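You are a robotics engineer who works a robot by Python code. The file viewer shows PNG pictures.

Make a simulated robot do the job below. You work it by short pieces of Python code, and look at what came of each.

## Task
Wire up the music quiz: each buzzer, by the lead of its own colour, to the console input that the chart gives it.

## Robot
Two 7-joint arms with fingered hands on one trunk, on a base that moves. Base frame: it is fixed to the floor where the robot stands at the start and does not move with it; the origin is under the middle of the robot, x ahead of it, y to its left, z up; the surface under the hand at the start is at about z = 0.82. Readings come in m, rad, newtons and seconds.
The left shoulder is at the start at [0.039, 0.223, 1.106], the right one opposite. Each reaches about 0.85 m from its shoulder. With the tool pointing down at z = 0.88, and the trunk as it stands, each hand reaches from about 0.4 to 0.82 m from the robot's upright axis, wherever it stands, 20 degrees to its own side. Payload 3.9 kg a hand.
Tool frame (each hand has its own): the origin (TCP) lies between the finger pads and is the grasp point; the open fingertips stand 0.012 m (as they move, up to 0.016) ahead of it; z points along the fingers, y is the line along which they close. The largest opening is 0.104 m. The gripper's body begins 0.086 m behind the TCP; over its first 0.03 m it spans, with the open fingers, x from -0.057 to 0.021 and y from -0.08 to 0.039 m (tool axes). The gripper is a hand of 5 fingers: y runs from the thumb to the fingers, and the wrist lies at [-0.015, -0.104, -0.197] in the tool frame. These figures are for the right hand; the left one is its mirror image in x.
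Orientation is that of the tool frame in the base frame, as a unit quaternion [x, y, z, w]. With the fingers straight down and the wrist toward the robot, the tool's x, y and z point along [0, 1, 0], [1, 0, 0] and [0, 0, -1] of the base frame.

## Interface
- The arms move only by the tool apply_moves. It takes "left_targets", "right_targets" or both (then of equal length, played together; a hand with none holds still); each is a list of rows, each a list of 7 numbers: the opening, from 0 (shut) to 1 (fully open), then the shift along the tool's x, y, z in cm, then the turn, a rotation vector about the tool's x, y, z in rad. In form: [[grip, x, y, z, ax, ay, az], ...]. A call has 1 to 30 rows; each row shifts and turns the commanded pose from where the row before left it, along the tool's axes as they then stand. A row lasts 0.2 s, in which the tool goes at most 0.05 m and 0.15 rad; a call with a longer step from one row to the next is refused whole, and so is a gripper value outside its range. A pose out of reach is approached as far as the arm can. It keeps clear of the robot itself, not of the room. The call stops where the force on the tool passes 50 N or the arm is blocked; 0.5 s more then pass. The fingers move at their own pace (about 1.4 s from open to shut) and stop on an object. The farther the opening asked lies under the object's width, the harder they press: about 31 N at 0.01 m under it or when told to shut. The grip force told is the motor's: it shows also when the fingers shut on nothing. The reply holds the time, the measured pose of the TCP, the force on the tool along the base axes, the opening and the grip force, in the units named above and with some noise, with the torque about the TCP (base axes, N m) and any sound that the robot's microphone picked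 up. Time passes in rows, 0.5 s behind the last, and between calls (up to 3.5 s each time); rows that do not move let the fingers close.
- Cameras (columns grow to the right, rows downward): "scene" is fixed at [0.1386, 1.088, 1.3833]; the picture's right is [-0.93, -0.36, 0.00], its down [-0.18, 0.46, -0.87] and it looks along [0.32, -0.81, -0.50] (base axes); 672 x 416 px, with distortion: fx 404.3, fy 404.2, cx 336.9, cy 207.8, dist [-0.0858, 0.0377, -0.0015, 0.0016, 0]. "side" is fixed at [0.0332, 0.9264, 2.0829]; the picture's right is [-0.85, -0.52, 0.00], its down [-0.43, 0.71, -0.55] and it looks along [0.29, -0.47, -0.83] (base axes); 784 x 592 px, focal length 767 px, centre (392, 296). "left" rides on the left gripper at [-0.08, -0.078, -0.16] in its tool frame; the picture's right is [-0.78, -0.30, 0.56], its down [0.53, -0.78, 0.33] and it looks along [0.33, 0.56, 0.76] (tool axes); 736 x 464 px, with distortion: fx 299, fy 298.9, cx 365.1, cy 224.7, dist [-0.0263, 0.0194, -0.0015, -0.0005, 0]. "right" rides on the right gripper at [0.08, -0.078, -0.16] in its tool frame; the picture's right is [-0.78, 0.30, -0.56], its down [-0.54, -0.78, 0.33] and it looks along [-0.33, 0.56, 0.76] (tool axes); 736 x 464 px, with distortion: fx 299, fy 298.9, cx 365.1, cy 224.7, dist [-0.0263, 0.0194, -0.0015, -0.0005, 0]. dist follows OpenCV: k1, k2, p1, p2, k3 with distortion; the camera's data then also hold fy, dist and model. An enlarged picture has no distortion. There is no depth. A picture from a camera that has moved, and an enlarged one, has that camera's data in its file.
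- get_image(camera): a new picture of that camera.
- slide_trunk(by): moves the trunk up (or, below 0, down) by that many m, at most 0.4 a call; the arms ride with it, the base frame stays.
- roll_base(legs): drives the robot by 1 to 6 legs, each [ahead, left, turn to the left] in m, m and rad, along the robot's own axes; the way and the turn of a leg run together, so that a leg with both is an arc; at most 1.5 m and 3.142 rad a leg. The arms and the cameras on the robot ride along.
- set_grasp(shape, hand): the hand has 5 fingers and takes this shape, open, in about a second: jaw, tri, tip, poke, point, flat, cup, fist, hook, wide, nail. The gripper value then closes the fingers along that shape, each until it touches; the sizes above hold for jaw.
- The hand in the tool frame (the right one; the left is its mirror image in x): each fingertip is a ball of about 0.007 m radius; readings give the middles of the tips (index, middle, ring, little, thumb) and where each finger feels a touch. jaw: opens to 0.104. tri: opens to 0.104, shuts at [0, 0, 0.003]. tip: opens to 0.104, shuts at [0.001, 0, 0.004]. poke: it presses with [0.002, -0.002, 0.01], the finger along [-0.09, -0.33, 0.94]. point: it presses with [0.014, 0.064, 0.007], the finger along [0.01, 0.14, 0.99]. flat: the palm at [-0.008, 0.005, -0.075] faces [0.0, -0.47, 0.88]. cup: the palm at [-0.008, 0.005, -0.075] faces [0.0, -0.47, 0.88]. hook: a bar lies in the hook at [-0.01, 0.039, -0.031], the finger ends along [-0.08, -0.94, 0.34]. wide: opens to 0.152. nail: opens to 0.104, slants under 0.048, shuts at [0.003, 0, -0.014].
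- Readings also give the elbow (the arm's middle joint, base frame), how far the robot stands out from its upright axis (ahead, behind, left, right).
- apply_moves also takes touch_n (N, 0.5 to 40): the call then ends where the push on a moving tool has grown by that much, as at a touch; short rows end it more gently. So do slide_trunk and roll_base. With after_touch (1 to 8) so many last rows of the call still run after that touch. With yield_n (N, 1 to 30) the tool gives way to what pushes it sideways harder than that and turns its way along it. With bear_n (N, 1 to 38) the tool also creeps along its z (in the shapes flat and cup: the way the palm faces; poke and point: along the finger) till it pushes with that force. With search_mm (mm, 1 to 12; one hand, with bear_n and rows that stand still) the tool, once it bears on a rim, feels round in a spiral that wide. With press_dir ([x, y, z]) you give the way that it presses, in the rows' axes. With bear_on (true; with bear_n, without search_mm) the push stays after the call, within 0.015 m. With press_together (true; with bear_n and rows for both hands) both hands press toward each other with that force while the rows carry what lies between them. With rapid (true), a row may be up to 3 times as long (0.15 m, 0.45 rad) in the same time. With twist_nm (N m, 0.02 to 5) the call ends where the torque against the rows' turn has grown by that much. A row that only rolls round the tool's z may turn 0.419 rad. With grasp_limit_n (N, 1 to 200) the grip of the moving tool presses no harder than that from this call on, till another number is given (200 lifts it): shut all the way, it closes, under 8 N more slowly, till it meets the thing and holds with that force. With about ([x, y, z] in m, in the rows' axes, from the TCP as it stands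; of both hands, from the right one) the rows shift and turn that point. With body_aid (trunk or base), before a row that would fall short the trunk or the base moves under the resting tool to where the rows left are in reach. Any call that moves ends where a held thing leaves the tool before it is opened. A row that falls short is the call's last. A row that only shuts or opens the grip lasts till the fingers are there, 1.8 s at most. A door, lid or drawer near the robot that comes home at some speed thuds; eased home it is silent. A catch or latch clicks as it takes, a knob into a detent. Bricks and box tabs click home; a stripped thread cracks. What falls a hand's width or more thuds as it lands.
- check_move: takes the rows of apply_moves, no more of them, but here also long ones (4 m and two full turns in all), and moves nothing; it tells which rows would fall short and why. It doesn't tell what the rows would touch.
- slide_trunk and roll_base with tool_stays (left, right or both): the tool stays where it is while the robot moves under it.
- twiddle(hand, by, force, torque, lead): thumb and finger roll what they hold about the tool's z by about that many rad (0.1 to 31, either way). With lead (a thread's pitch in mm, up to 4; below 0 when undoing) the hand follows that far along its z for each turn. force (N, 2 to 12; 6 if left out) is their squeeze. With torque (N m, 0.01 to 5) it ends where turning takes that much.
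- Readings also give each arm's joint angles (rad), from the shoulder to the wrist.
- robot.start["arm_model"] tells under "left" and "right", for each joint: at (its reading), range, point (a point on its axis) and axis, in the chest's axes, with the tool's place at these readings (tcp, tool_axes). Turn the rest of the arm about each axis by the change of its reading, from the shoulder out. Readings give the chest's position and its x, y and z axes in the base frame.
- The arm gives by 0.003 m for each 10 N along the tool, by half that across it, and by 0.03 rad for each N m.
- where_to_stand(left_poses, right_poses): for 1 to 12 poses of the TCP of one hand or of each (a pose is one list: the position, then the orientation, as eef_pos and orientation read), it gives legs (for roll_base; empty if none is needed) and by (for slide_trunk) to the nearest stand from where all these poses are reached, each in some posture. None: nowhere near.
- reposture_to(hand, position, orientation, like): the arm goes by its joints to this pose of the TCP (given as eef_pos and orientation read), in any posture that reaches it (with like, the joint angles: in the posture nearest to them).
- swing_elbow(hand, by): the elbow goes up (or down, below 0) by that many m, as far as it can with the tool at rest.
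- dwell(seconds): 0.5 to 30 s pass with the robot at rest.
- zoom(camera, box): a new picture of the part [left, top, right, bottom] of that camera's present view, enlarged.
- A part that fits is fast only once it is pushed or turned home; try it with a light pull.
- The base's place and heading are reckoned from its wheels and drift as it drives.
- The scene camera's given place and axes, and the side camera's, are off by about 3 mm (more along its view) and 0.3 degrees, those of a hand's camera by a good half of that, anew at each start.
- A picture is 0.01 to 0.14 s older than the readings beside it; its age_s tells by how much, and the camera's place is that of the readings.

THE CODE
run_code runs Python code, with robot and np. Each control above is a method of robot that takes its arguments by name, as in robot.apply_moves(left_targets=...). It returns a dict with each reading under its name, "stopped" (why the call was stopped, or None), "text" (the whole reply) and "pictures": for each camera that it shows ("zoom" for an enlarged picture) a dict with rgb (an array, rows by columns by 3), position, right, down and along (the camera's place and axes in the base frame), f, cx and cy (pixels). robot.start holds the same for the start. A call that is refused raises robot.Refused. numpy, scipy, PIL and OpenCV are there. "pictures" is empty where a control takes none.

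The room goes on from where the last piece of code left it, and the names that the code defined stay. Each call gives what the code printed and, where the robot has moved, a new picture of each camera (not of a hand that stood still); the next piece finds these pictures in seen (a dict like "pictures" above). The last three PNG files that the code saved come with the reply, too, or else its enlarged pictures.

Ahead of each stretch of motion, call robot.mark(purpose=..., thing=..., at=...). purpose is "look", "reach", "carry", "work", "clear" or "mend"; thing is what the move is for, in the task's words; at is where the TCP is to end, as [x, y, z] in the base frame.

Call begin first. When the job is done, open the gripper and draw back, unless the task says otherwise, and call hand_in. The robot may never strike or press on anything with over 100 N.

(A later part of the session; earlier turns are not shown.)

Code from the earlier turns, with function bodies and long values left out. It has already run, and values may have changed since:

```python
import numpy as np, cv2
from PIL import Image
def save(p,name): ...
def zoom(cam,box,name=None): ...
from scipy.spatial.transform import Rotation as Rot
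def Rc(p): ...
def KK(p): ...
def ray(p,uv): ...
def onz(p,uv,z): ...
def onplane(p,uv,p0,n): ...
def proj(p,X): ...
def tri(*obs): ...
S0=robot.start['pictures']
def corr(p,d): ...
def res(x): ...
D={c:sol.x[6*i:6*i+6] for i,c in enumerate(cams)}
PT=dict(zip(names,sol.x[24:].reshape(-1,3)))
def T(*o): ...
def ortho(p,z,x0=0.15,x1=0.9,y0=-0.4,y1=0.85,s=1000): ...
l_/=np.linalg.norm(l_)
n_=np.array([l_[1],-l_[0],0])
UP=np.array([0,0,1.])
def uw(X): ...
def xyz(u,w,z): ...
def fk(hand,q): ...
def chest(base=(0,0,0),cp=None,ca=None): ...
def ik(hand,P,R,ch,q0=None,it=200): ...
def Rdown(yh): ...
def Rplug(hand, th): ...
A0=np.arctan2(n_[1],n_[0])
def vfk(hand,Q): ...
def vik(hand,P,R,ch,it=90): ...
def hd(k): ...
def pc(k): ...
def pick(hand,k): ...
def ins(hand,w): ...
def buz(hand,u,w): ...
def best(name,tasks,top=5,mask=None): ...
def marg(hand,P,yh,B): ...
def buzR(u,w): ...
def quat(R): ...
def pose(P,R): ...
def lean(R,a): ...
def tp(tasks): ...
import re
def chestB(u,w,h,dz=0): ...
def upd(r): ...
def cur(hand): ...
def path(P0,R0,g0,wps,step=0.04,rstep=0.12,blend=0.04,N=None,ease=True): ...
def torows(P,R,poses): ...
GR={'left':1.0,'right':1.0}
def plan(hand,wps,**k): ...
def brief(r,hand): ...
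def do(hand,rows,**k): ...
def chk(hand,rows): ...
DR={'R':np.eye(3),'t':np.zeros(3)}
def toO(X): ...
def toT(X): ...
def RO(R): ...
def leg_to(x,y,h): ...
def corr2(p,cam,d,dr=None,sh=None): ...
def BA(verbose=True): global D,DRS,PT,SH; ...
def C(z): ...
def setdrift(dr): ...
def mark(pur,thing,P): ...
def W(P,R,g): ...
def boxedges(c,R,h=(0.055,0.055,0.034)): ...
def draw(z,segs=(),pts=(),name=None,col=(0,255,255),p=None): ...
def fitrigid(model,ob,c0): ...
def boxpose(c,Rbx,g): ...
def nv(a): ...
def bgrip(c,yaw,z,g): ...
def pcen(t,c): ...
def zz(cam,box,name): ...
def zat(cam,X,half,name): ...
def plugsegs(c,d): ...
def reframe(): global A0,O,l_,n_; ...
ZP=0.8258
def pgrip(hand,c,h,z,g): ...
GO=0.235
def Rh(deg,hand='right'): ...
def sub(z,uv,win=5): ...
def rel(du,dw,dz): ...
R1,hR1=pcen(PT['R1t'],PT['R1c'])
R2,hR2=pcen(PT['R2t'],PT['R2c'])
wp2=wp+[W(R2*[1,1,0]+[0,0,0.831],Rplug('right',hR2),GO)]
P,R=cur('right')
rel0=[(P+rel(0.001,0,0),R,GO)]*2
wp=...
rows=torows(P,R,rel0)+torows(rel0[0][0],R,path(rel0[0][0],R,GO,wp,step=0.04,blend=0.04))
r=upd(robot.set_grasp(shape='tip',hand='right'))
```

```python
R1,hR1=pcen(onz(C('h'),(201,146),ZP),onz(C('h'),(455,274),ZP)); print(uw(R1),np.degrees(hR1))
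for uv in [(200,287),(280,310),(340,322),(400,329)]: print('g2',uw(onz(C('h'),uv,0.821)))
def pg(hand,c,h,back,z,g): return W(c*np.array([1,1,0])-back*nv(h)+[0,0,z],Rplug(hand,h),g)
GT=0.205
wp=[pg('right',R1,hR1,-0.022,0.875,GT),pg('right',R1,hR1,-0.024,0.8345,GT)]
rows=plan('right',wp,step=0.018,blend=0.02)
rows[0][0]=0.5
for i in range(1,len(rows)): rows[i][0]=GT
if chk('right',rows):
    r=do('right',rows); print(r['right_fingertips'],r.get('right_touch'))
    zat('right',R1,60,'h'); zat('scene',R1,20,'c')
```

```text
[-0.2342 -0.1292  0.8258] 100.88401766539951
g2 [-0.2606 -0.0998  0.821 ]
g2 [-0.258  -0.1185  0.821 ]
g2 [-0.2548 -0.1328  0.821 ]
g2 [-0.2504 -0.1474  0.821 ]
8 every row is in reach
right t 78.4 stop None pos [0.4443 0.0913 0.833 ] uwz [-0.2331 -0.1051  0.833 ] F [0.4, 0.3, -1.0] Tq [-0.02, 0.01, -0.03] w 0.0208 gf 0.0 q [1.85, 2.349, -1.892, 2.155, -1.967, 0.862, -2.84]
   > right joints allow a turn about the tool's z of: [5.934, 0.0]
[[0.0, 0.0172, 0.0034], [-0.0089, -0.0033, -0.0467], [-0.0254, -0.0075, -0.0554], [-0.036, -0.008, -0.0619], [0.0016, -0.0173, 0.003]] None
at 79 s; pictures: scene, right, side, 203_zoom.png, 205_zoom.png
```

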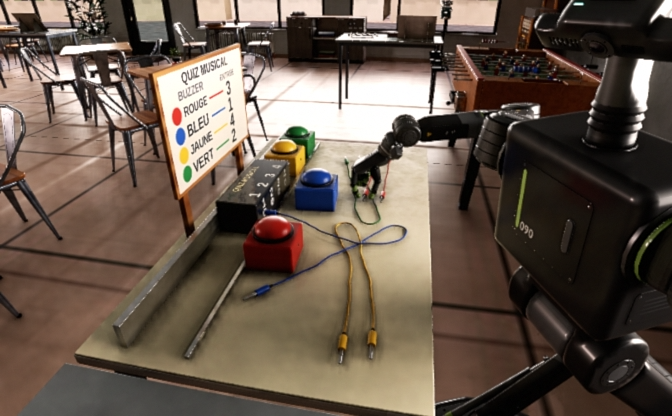

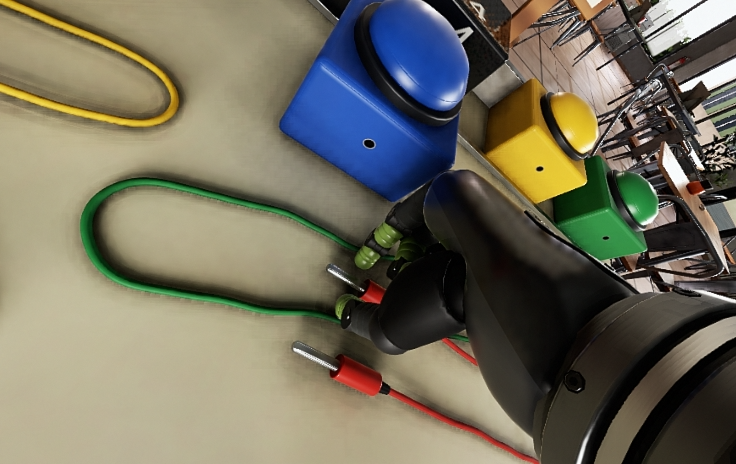

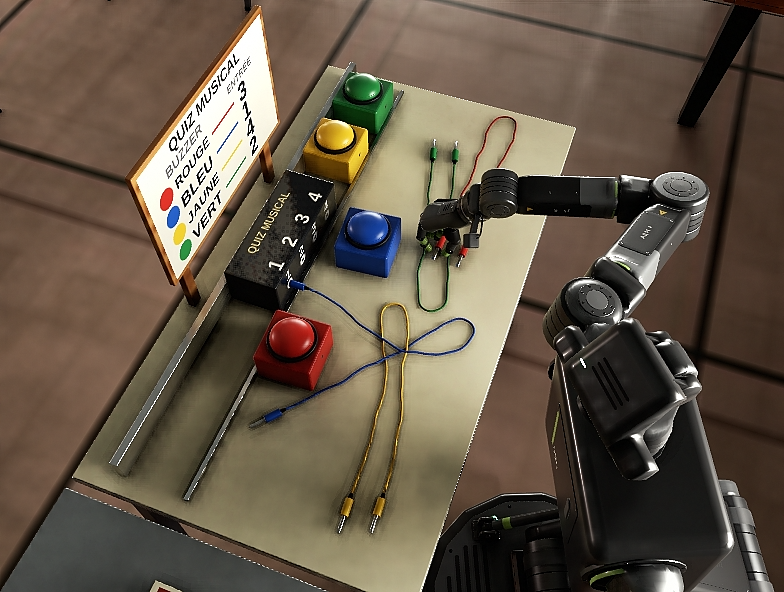

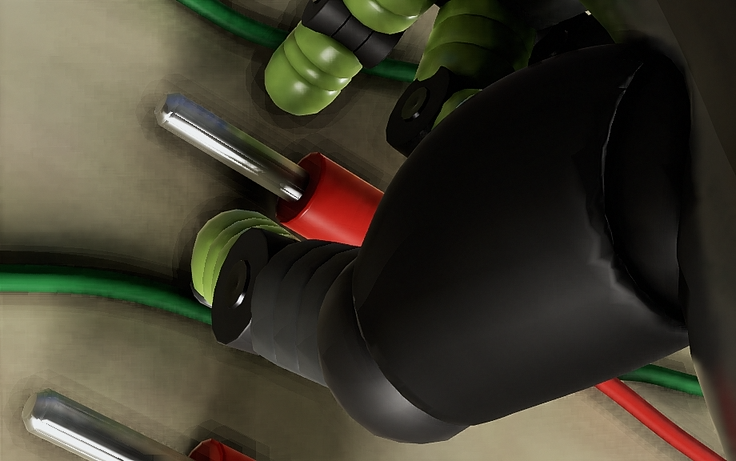

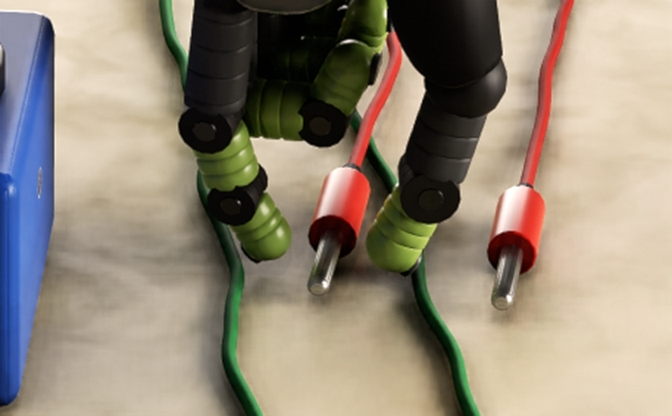

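```python
P,R=cur('right'); tg=pg('right',R1,hR1,0.0075,0.833,GT)[0]; d=R.T@(tg-P)*100; print(d)
rows=[[GT,0,0,0,0,0,0]]*2+[[GT,float(d[0])*f,float(d[1])*f,0,0,0,0] for f in (0.12,0.22,0.24,0.24,0.18)]+[[GT,0,0,0,0,0,0]]+[[0,0,0,0,0,0,0]]
r=do('right',rows,bear_n=2.5,grasp_limit_n=6); print(r['right_fingertips'],r.get('right_touch'))
zat('right',R1,60,'h'); zat('scene',R1,20,'c')
```

```text
[-3.1604 -0.1173  0.0083]
right t 80.9 stop None pos [0.4494 0.0594 0.8348] uwz [-0.2345 -0.1374  0.8348] F [0.2, 0.2, 5.0] Tq [0.0, -0.07, -0.02] w 0.0029 gf 5.0 q [1.819, 2.358, -1.868, 2.063, -1.862, 0.819, -2.972]
   > right joints allow a turn about the tool's z of: [6.109, 0.0]
[[0.0009, 0.0134, 0.0053], [-0.0089, -0.0033, -0.0467], [-0.0254, -0.0075, -0.0554], [-0.035, -0.008, -0.0607], [0.0, -0.0135, 0.0039]] [[0.0022, 0.0119, 0.01], None, None, None, [0.0012, -0.0101, 0.0074]]
at 81 s; pictures: scene, right, side, 209_zoom.png, 211_zoom.png
```

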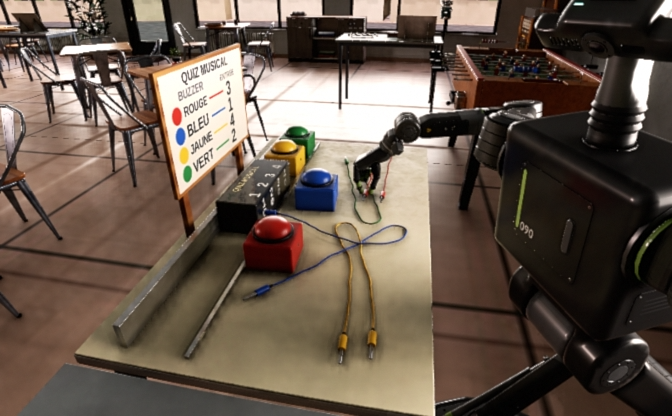

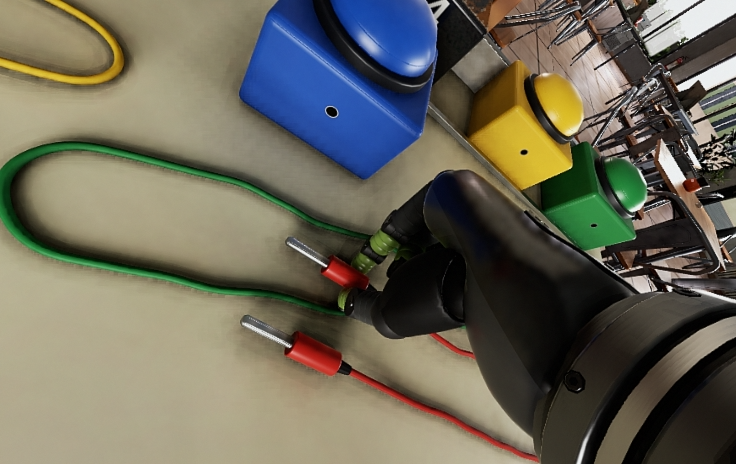

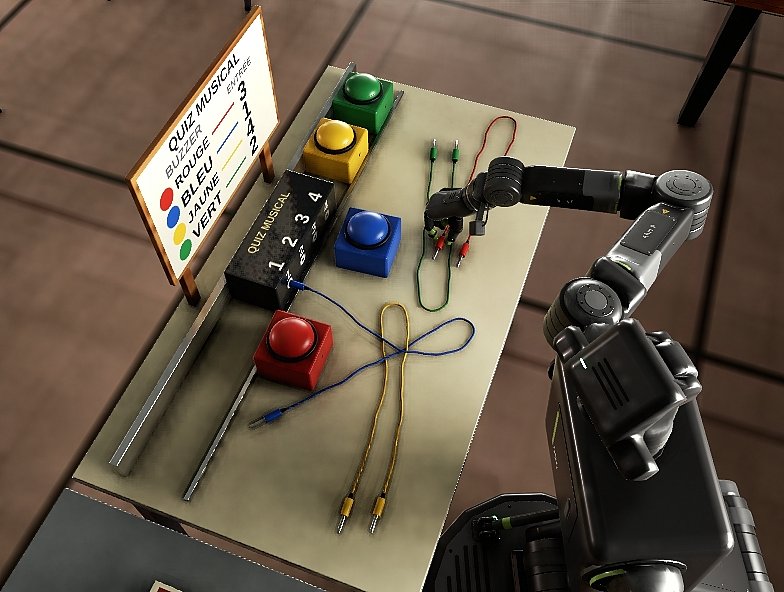

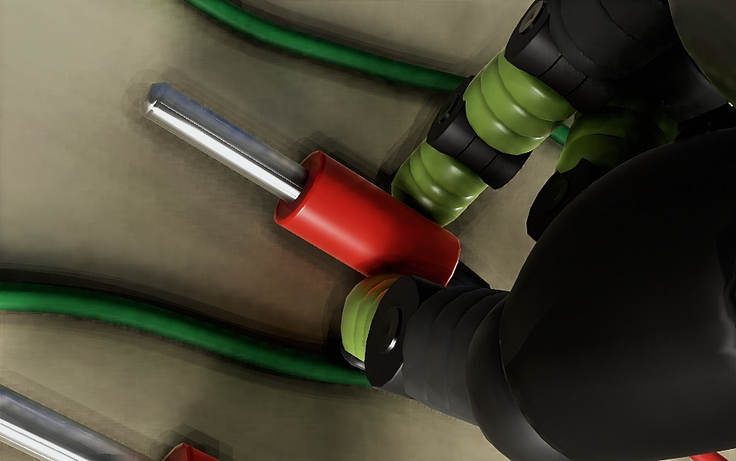

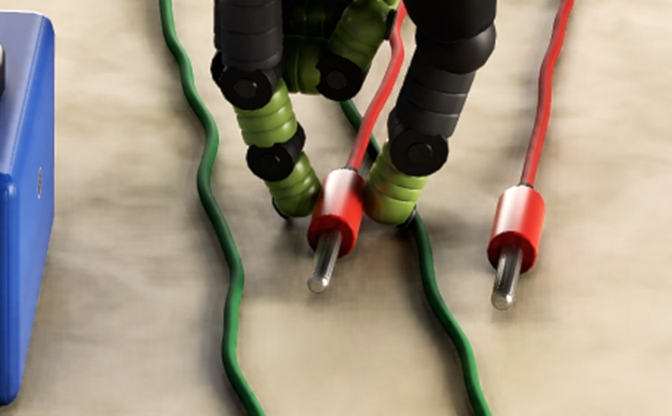

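```python
mark('carry','red lead plug to red buzzer',toO(xyz(-0.15,0.218,0.866)))
r=do('right',[[0,0,0,-z,0,0,0] for z in (0.2,0.3,0.5,0.8,0.8)]); print(r['right_fingertips'],r.get('right_touch'))
zat('right',R1+[0,0,0.02],60,'h'); zat('scene',R1+[0,0,0.02],20,'c')
```

```text
right t 82.5 stop None pos [0.4487 0.0592 0.8569] uwz [-0.2352 -0.1375  0.8569] F [0.0, -0.4, 0.4] Tq [0.0, 0.01, 0.0] w 0.0108 gf 6.1 q [1.662, 2.34, -1.758, 2.077, -1.784, 0.77, -2.946]
   > right joints allow a turn about the tool's z of: [6.283, 0.0]
[[0.0012, 0.0116, 0.0045], [-0.0081, -0.003, -0.0579], [-0.0255, -0.0053, -0.0651], [-0.0363, -0.007, -0.0694], [0.0004, -0.0116, 0.0029]] [[0.0011, 0.0072, 0.0041], None, None, None, [-0.0002, -0.0076, 0.0037]]
at 82 s; pictures: scene, right, side, 215_zoom.png, 217_zoom.png
```

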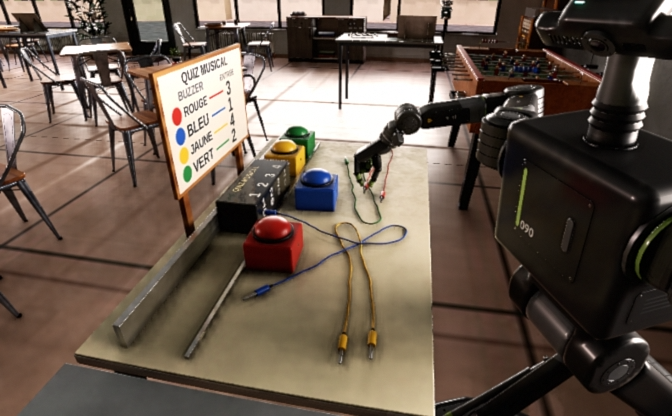

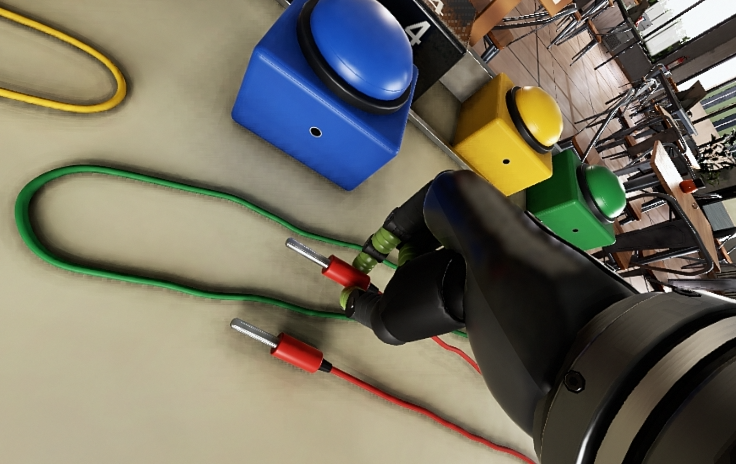

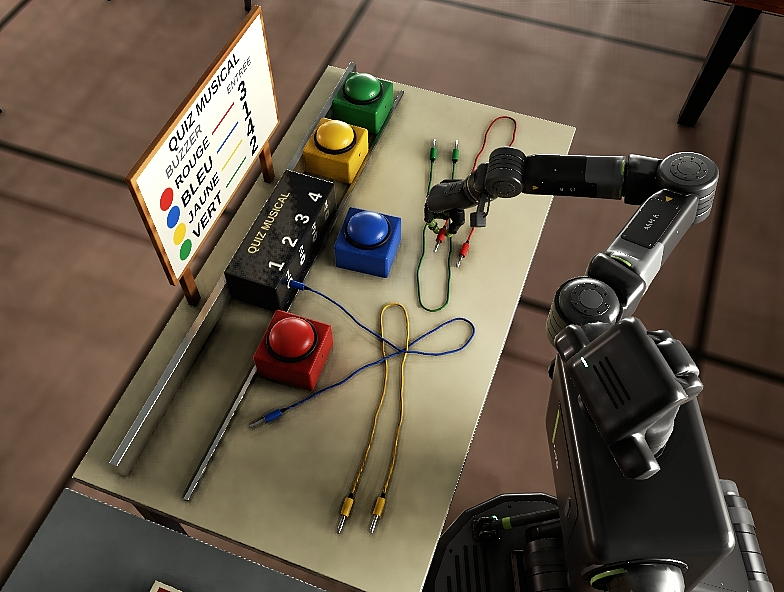

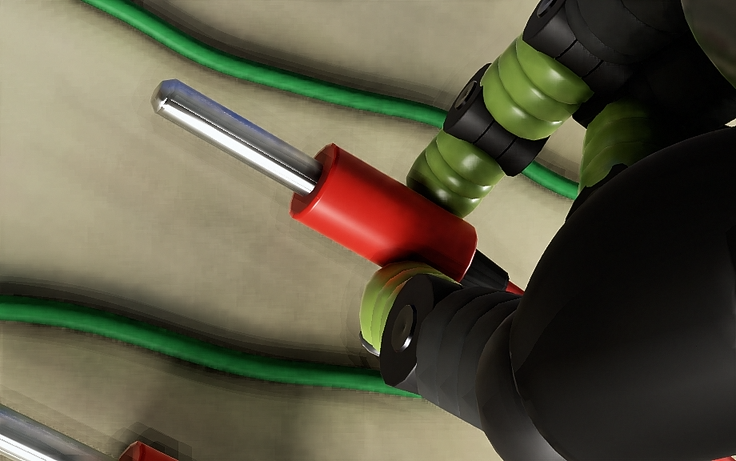

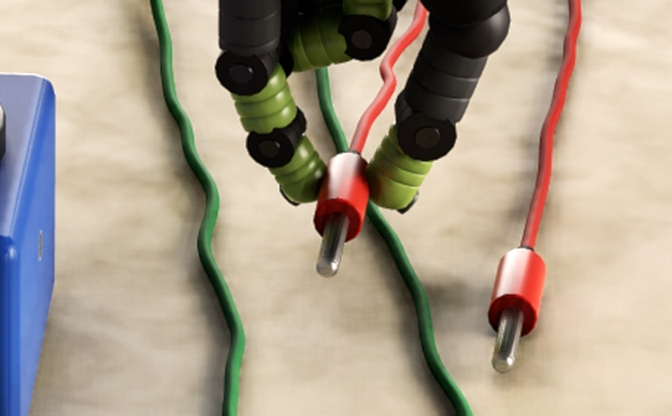

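```python
P,R=cur('right')
t,e=T(('h',(160,95)),('c',(327,269))); c,e2=T(('h',(506,281)),('c',(350,153)))
print(R.T@(toO(t)-P),e,R.T@(toO(c)-P),e2,np.linalg.norm(t-c))
X=xyz(-0.1,0.218,0.861); zat('scene',X,36,'c'); zat('side',X,50,'s')
```

```text
[0.0527 0.0002 0.006 ] [0.3, 0.3] [-0.0157  0.0022  0.0032] [0.4, 0.4] 0.0685087556247627
at 82 s; pictures: 220_zoom.png, 222_zoom.png
```

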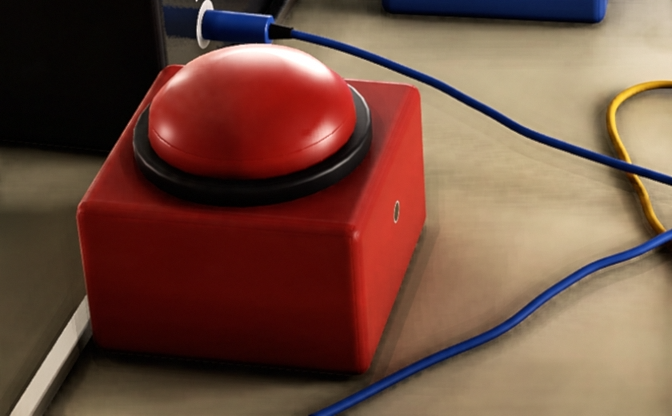

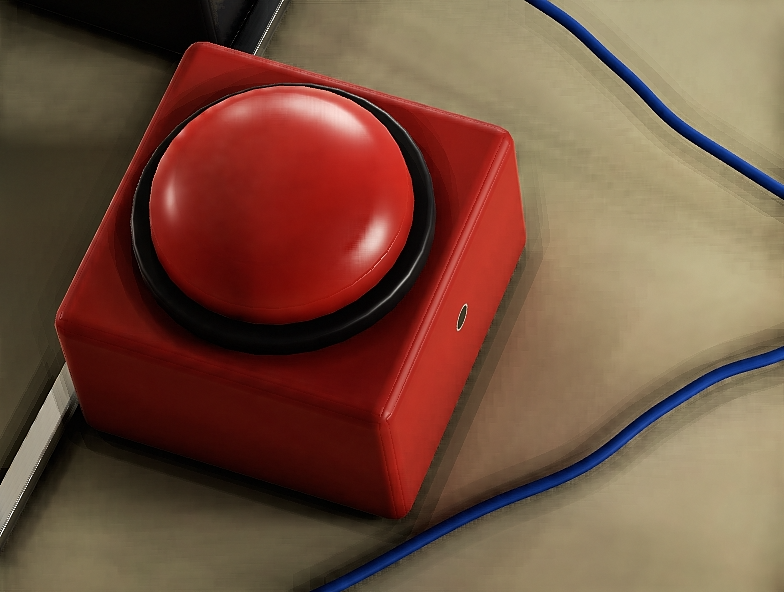

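```python
SR,e=T(('c',(396.5,211.5)),('s',(462,317.5))); print(uw(SR),e)
def hdg(z,a,b,h): v=onz(C(z),b,h)-onz(C(z),a,h); return np.degrees(np.arctan2(v[1],v[0])-A0)
print(hdg('s',(505,128),(208,42),0.89),hdg('s',(395,518),(95,428),0.82),hdg('s',(526,247),(409,514),0.82)-90,hdg('s',(191,46),(56,315),0.89)-90,hdg('c',(358,373),(96,347),0.82))
yS=0.8
RS=Rh(yS)
tipin=np.array([0.053,0.0003,0.0055])
def tcp_for(tip,Rt,tin=None): return np.array(tip)-Rt@(tipin if tin is None else tin)
pre=tcp_for(SR-0.011*nv(A0+np.radians(yS)),RS); print(uw(pre))
wp=[W(xyz(-0.232,-0.10,0.885),Rh(88),0),W(xyz(-0.228,0.03,0.895),Rh(62),0),W(xyz(-0.215,0.17,0.885),Rh(18),0),W(pre,RS,0)]
rows=plan('right',wp,step=0.028,rstep=0.1,blend=0.04)
if chk('right',rows):
    r=do('right',rows); print(r['right_fingertips'],r.get('right_touch'))
    X=SR-0.03*n_; zat('right',X,75,'h'); zat('scene',X,30,'c'); zat('side',X,40,'s')
```

```text
[-0.1225  0.2176  0.8617] [0.1, 0.1]
2.0208555980489917 2.4161324167752594 1.7702771045829309 1.650404642462135 1.7893149909291086
[-0.1865  0.217   0.8672]
19 right hand would fall short: row 7, 8, 9, 10, 11, 12, 13, 14, 15, 16, 17, 18, 19 (row 7: joint 4 at its end (1 is at the shoulder); short by 0.027 m and 0.105 rad; another posture of the arm reaches the last pose; with body_aid the robot looks for a place from which the rows are in reach)
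at 82 s; pictures: scene, side
```

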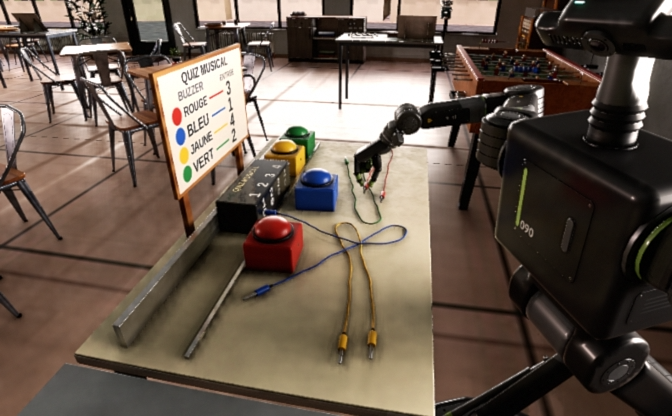

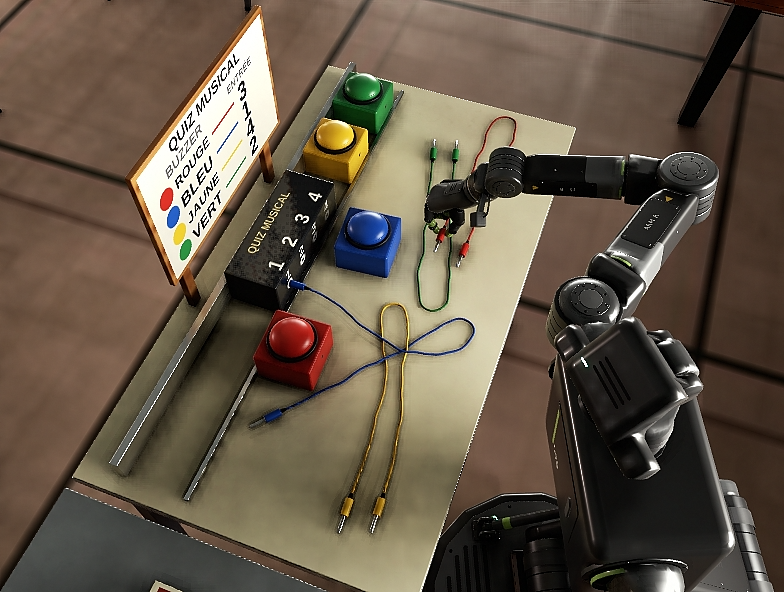

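```python
yS=1.9; RS=Rh(yS); pre=tcp_for(SR-0.011*nv(A0+np.radians(yS)),RS)
def chk2(hand,rows): 
    t=robot.check_move(**{hand+'_targets':rows})['text'].split('\n')[0]; t=re.sub(r'row (\d+, )+\d+ ','',t); print(len(rows),t[:150]); return t.startswith('every')
V={
'a':[W(xyz(-0.23,-0.125,0.90),Rh(80),0),W(xyz(-0.215,-0.02,0.925),Rh(40),0),W(xyz(-0.19,0.1,0.91),Rh(15),0),W(xyz(-0.192,0.2,0.88),Rh(4),0),W(pre,RS,0)],
'b':[W(xyz(-0.225,-0.13,0.93),Rh(80),0),W(xyz(-0.18,-0.02,0.955),Rh(40),0),W(xyz(-0.17,0.1,0.93),Rh(20),0),W(xyz(-0.192,0.2,0.88),Rh(4),0),W(pre,RS,0)],
'c':[W(xyz(-0.23,-0.135,0.90),Rh(60),0),W(xyz(-0.225,-0.08,0.91),Rh(15),0),W(xyz(-0.205,0.05,0.90),Rh(5),0),W(xyz(-0.192,0.2,0.875),Rh(2),0),W(pre,RS,0)],
'd':[W(xyz(-0.225,-0.13,0.93),Rh(85),0),W(xyz(-0.16,-0.04,0.96),Rh(70),0),W(xyz(-0.15,0.1,0.94),Rh(45),0),W(xyz(-0.192,0.2,0.89),Rh(10),0),W(pre,RS,0)],
}
for k,wp in V.items(): print(k,end=' '); chk2('right',plan('right',wp,step=0.03,rstep=0.11))
```

```text
a 19 every row is in reach
b 20 every row is in reach
c 24 right hand would fall short: row 16 (row 16: joint 6 at its end (1 is at the shoulder); short by 0.017 m and 0.017 rad; another posture of the arm rea
d 20 every row is in reach
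at 82 s; pictures: scene, side
```

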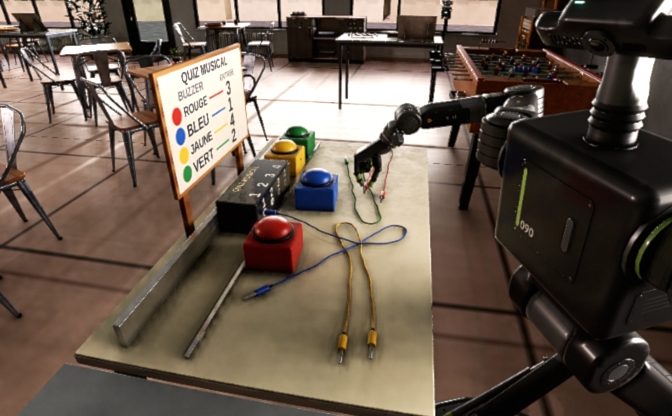

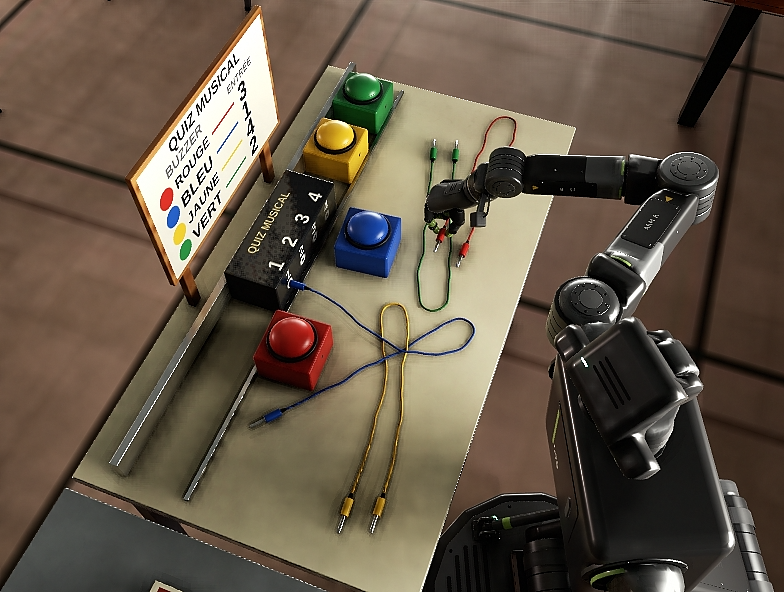

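```python
rows=plan('right',V['a'],step=0.028,rstep=0.1)
if chk2('right',rows):
    r=do('right',rows); print(r['right_fingertips'],r.get('right_touch'))
    X=SR-0.03*n_; zat('right',X,75,'h'); zat('scene',X,30,'c'); zat('side',X,40,'s')
```

```text
20 every row is in reach
right t 88.5 stop None pos [0.4248 0.4137 0.8687] uwz [-0.1872  0.2146  0.8687] F [0.6, -0.3, 0.6] Tq [-0.01, -0.01, 0.01] w 0.0093 gf 6.5 q [1.976, 0.761, -2.079, 2.007, -1.517, 1.864, -0.044]
   > right joints allow a turn about the tool's z of: [3.491, -2.443]
[[0.0012, 0.0116, 0.0045], [-0.0081, -0.003, -0.0579], [-0.0243, -0.0038, -0.0649], [-0.0373, -0.0061, -0.0707], [0.0004, -0.0116, 0.0029]] [[0.0012, 0.0069, 0.0036], None, None, None, [0.0005, -0.0054, 0.0038]]
at 89 s; pictures: scene, right, side, 233_zoom.png, 235_zoom.png, 237_zoom.png
```

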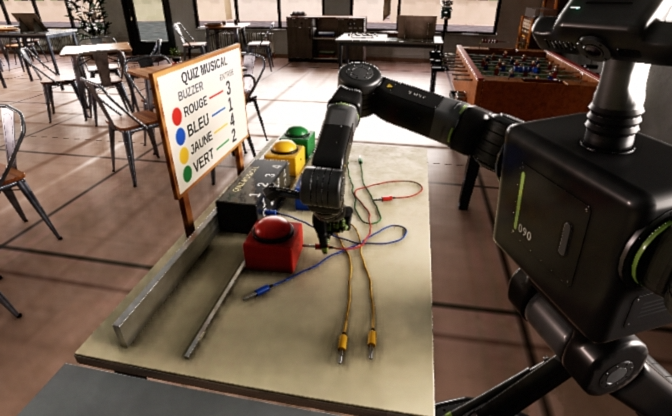

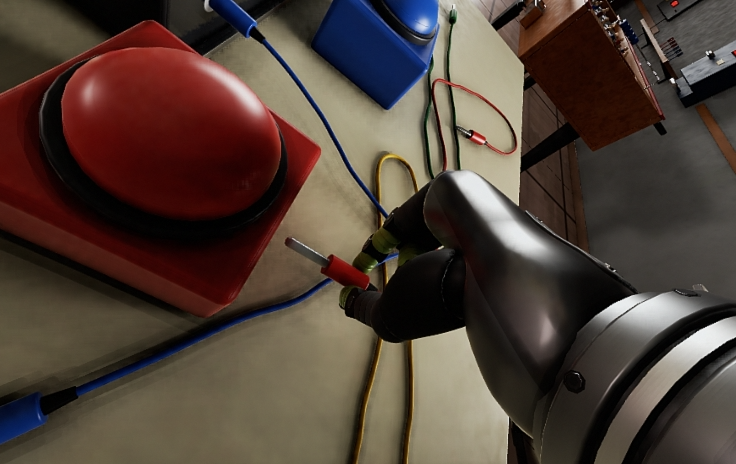

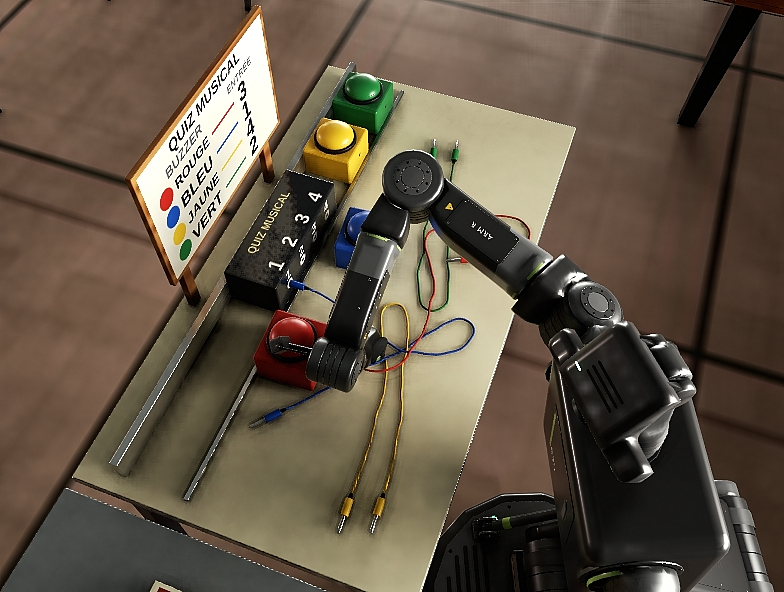

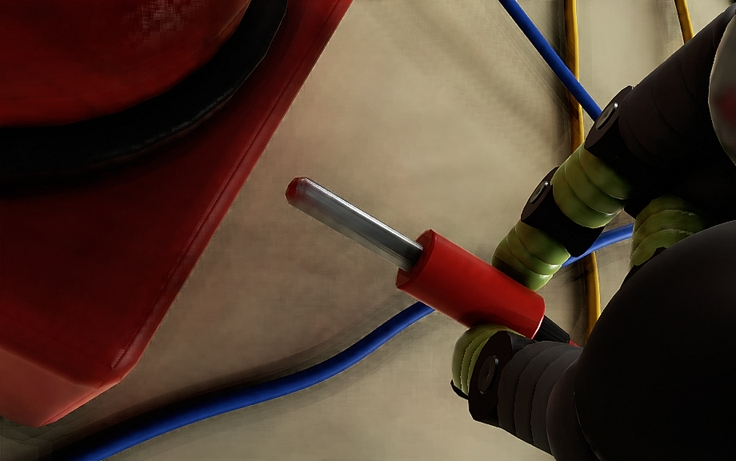

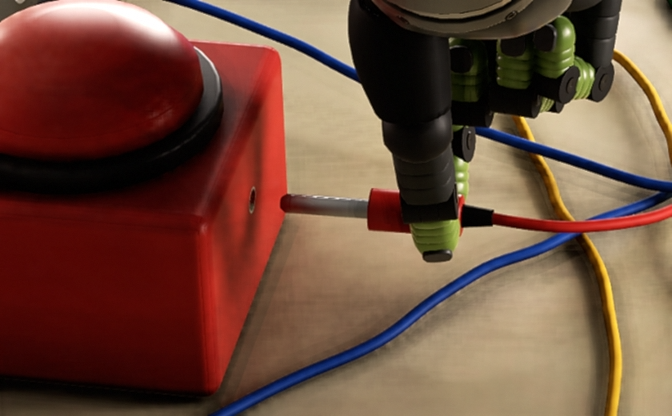

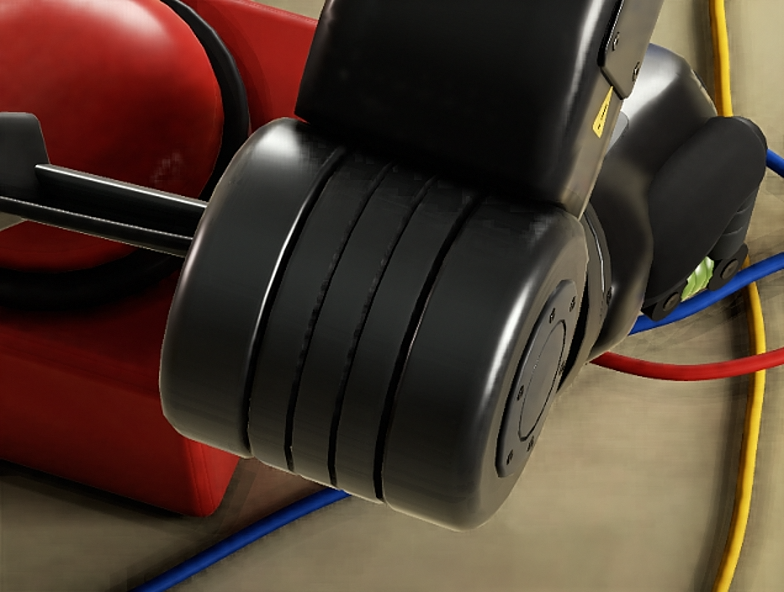

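```python
t,e=T(('h',(292,190)),('c',(281,203))); c,e2=T(('h',(571,341)),('c',(492,218)))
print(uw(t),e,uw(c),e2,np.linalg.norm(t-c),'socket',uw(SR),proj(C('c'),SR))
P,R=cur('right');print(R.T@(toO(t)-P),R.T@(toO(c)-P))
def roundbox(p,c,yaw,zt=0.8905,zb=0.8205,r=0.004,h=0.055):
    # silhouette-ish dots of a rounded box
    R=Rot.from_euler('z',yaw).as_matrix(); pts=[]
    from scipy.spatial import ConvexHull
    sph=np.random.RandomState(0).randn(400,3); sph/=np.linalg.norm(sph,axis=1)[:,None]
    for i in(-1,1):
        for j in(-1,1):
            for z in(zt-r,zb+r): pts.append(np.array([c[0],c[1],z])+R@[i*(h-r),j*(h-r),0]+r*sph)
    pts=np.vstack(pts); u=proj(p,pts); return u[ConvexHull(u).vertices]
def drawbox(z,c,yaw,name,**k):
    p=C(z); im=p['rgb'].copy(); cv2.polylines(im,[np.round(roundbox(p,c,yaw,**k)*16).astype(np.int32)],True,(0,255,255),1,cv2.LINE_AA,4); Image.fromarray(im).save(name)
yR3=A0+np.radians(1.9); cR3=SR+0.055*nv(yR3)
drawbox('h',cR3,yR3,'h.png');drawbox('c',cR3,yR3,'c.png');drawbox('s',cR3,yR3,'s.png')
```

```text
[-0.1336  0.2214  0.8645] [0.4, 0.4] [-0.2029  0.2159  0.8646] [1.2, 1.2] 0.06947771734140556 socket [-0.1225  0.2176  0.8617] [252.4064 199.4381]
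[ 0.0538 -0.0046  0.0041] [-0.0156 -0.002   0.0041]
at 89 s; pictures: h.png, c.png, s.png
```

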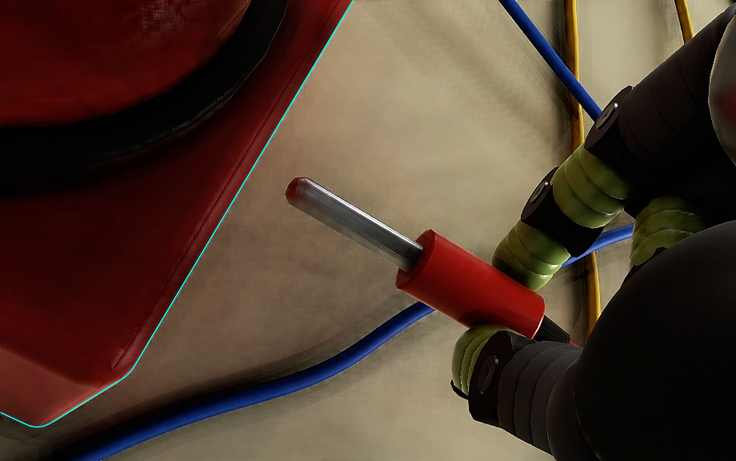

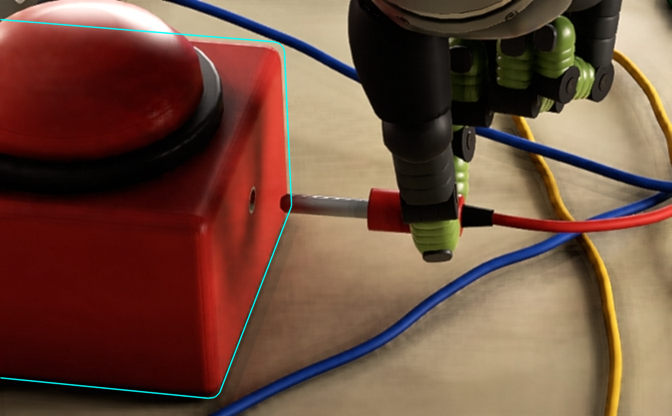

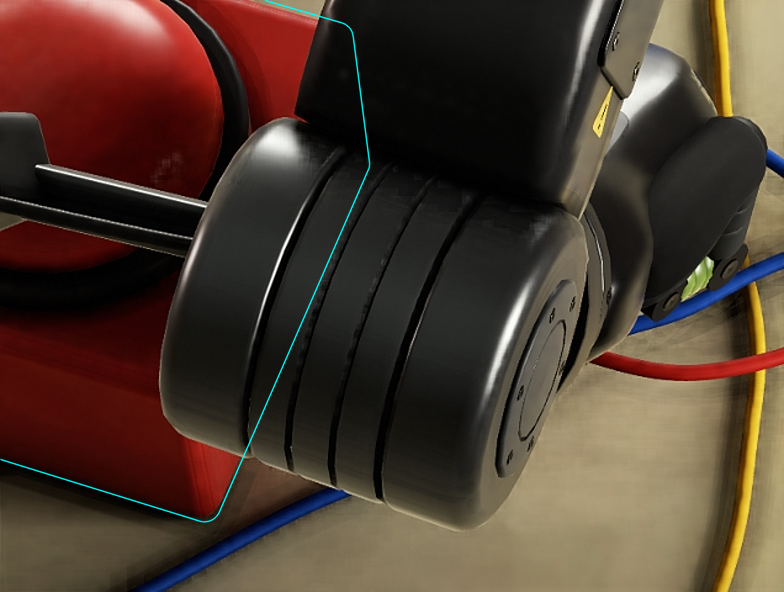

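```python
MT={}
for hnd in('left','right'):
    P0=np.array(robot.start[hnd+'_eef_pos']);R0=Rot.from_quat(robot.start[hnd+'_orientation']).as_matrix();p=S0[hnd]
    MT[hnd]=(np.array([0.08 if hnd=='right' else -0.08,-0.078,-0.16]),R0.T@Rc(p)); print(R0.T@(p['position']-P0))
    MT[hnd]=(R0.T@(p['position']-P0),R0.T@Rc(p))
def cur(hand):
    p=robot.get_image(camera=hand)['pictures'][hand]; R=Rc(p)@MT[hand][1].T
    return np.array(p['position'])-R@MT[hand][0],R
P,R=cur('right'); print(uw(toT(P)),R.T@(toO(t)-P),R.T@(toO(c)-P))
def enter(hand,tip,tail,S,yaw,depth=0.007,touch=4,pitch=True):
    """tip, tail: present plug points (true frame); S socket; yaw: heading of the socket axis"""
    P,R=cur(hand); a=nv(yaw); d=(tip-tail)/np.linalg.norm(tip-tail)
    rv=DR['R']@np.cross(d,a)
    if not pitch: rv[:2]=0
    gap=(S-tip)@a; lat=(S-tip)-gap*a; arm=P-toO(tip); ps=[]
    print('gap %.1f lat'%(gap*1e3),np.round(np.c_[n_,l_,UP].T@lat*1e3,1),'turn',np.degrees(rv))
    adv=[0.25*max(gap-0.003,0),0.6*max(gap-0.003,0),max(gap-0.003,0)]; fr=[0.5,1,1]
    k=int(np.ceil((gap+depth-adv[-1])/0.0025)); adv+=list(np.linspace(adv[-1],gap+depth,k+1)[1:]); fr+=[1]*k
    for s_,f in zip(adv,fr):
        Q=Rot.from_rotvec(rv*f).as_matrix(); ps.append((toO(tip+f*lat+s_*a)+Q@arm,Q@R,0))
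    r=do(hand,torows(P,R,ps),touch_n=touch); print(r[hand+'_fingertips'],r.get(hand+'_touch')); return r
off=0.001*n_-0.0008*l_-0.0004*UP
mark('work','red lead plug into red buzzer',toO(SR-0.023*nv(yR3)+[0,0,0.004]))
r=enter('right',t+off,c+off,SR,yR3)
X=SR-0.02*n_; zat('scene',X,30,'c')
```

```text
[-0.082  -0.0767 -0.1591]
[ 0.0811 -0.0764 -0.1587]
[-0.1878  0.2188  0.8693] [ 0.0542 -0.0005  0.0046] [-0.0152  0.0023  0.0047]
gap 10.0 lat [ 0.1 -3.3 -2.4] turn [ 0.0214 -0.0889 -2.5947]
right t 90.4 stop None pos [0.4408 0.4195 0.8651] uwz [-0.1704  0.217   0.8651] F [0.6, 0.5, 0.7] Tq [0.01, 0.0, 0.01] w 0.0092 gf 6.1 q [1.962, 0.749, -2.094, 1.925, -1.513, 1.843, -0.066]
   > right joints allow a turn about the tool's z of: [3.491, -2.443]
[[0.0012, 0.0116, 0.0045], [-0.0081, -0.003, -0.0579], [-0.0243, -0.0038, -0.0649], [-0.0373, -0.0061, -0.0707], [0.0004, -0.0116, 0.0029]] [[0.0015, 0.0075, 0.0038], None, None, None, [0.0012, -0.0075, 0.0046]]
at 90 s; pictures: scene, right, side, 243_zoom.png
```

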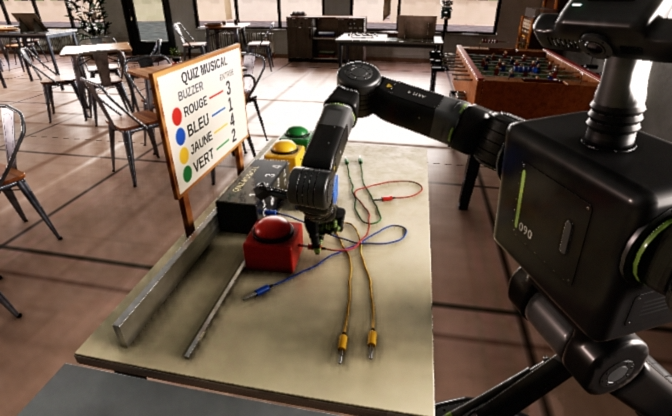

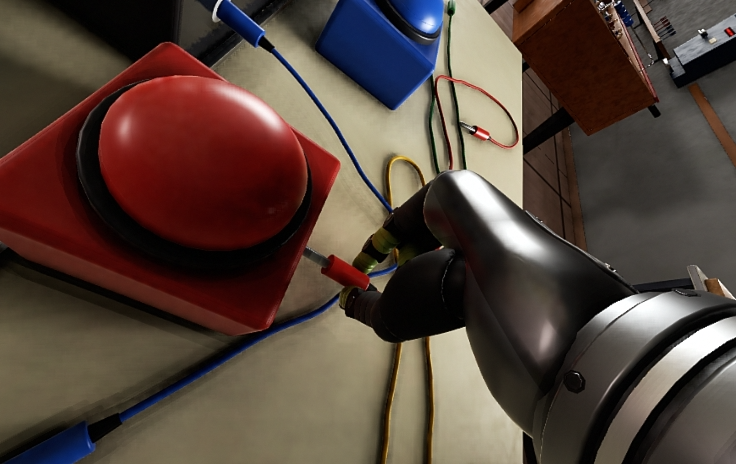

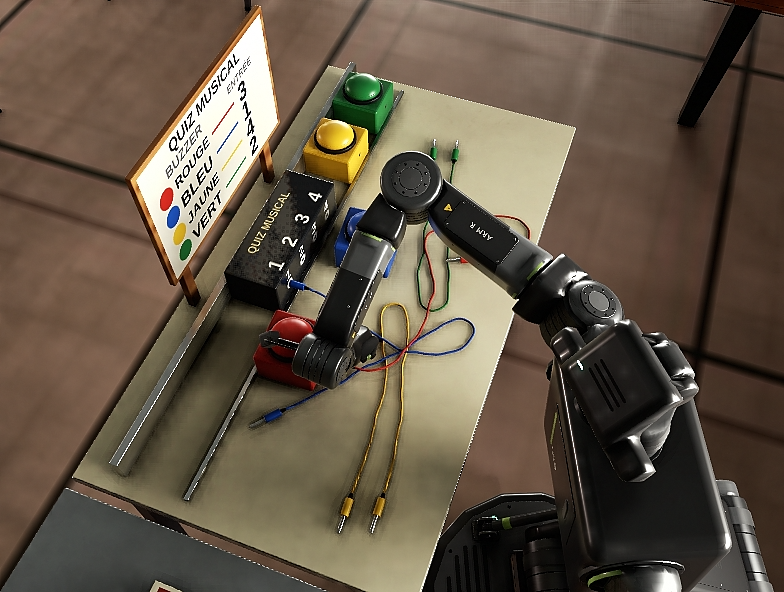

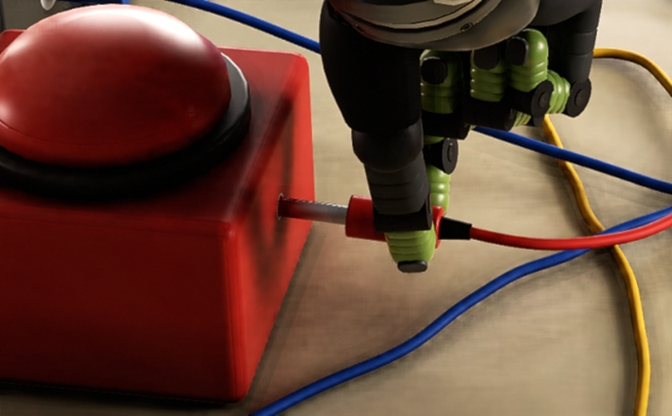

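```python
def push(hand,yaw,dist,down=0.0,touch=21,grip=27,fast=0.002,slow=0.0012,nslow=10):
    P,R=cur(hand); a=DR['R']@nv(yaw); d1=max(dist-slow*nslow,0); k=int(np.ceil(d1/fast))
    ss=list(np.linspace(0,d1,k+1)[1:])+list(np.linspace(d1,dist,nslow+1)[1:])
    ps=[(P+s*a-UP*down*min(1,s/dist*1.5),R,0) for s in ss]
    r=do(hand,torows(P,R,ps),touch_n=touch,grasp_limit_n=grip); print(r[hand+'_fingertips'],r.get(hand+'_touch')); return r
r=push('right',yR3,0.035,down=0.001)
X=SR-0.0*n_; zat('scene',X,40,'c')
```

```text
right t 94.3 stop stopped in row 16 (right hand): the force on the tool changed by as much as was asked; the commanded pose now lies on the row's line, as far along as the tool got pos [0.4568 0.4238 0.8648] uwz [-0.1538  0.218   0.8648] F [-7.7, -0.4, 1.6] Tq [-0.02, 0.03, -0.19] w 0.0054 gf 27.0 q [1.95, 0.737, -2.089, 1.85, -1.522, 1.847, -0.126]
   > right joints allow a turn about the tool's z of: [3.491, -2.443]
   > stopped in row 16 (right hand): the force on the tool changed by as much as was asked; the commanded pose now lies on the row's line, as far along as the tool got
[[0.0014, 0.0114, 0.004], [-0.0088, -0.0027, -0.0581], [-0.0254, -0.0043, -0.0651], [-0.0373, -0.0061, -0.0707], [-0.01, -0.009, 0.0014]] [[0.0016, 0.0077, 0.004], None, None, None, [-0.0094, -0.0049, 0.0034]]
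at 94 s; pictures: scene, right, side, 248_zoom.png
```

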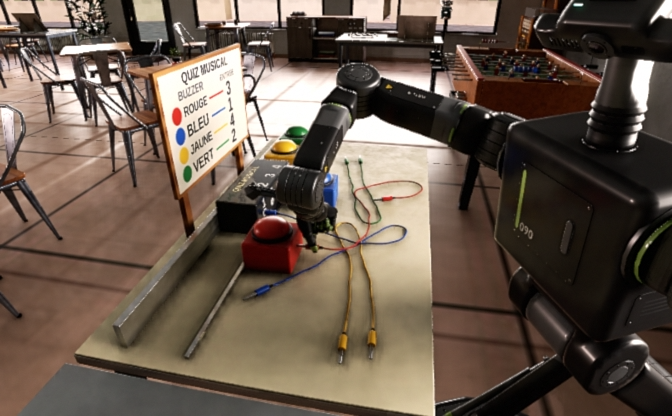

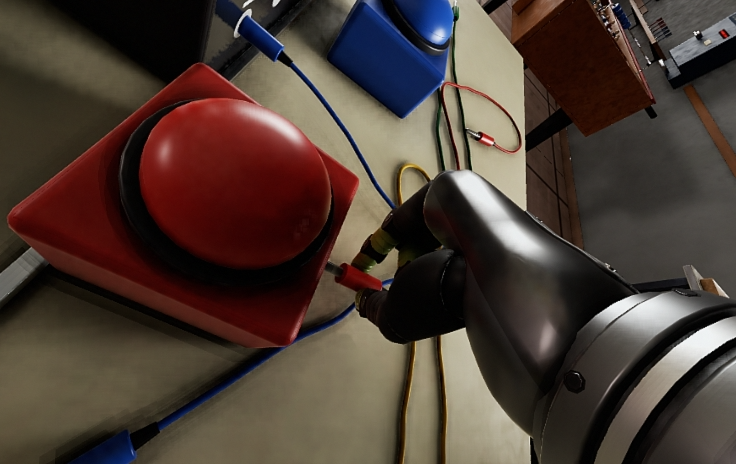

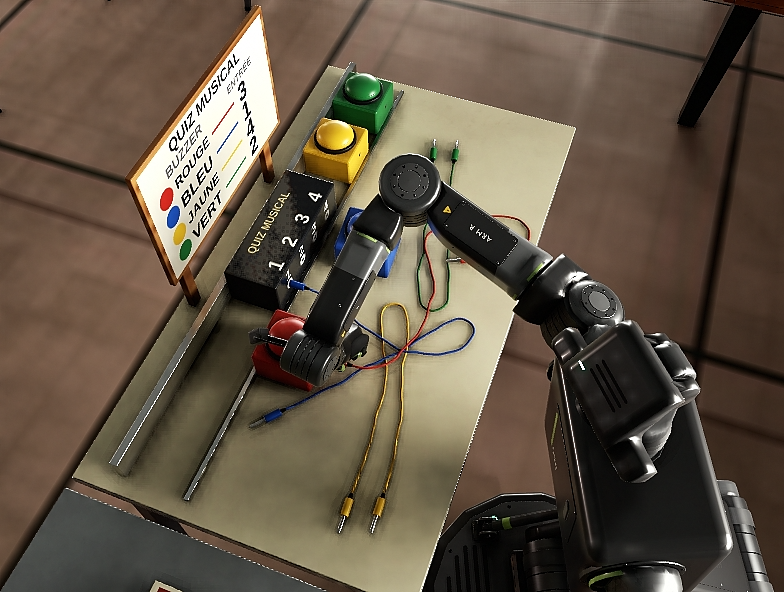

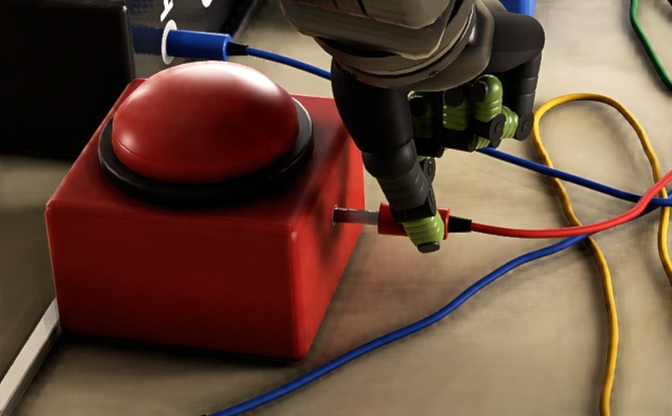

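```python
P,R=cur('right'); a=DR['R']@nv(yR3)
mark('mend','red lead plug into red buzzer',P-0.016*a-[0,0,0.016])
ps=[(P-0.003*a,R,0.27),(P-0.004*a,R,0.27),(P-0.008*a,R,0.35),(P-0.016*a,R,0.5)]
r=do('right',torows(P,R,ps))
r=upd(robot.set_grasp(shape='nail',hand='right')); GR['right']=1
X=SR-0.02*n_; zat('right',X,75,'h'); zat('scene',X,30,'c')
```

```text
right t 95.5 stop None pos [0.4448 0.4184 0.864 ] uwz [-0.1667  0.2152  0.864 ] F [0.2, -0.8, -0.2] Tq [-0.01, -0.01, -0.01] w 0.046 gf 0.2 q [1.951, 0.75, -2.087, 1.915, -1.525, 1.847, -0.077]
   > right joints allow a turn about the tool's z of: [3.491, -2.443]
at 97 s; pictures: scene, right, side, 254_zoom.png, 256_zoom.png
```

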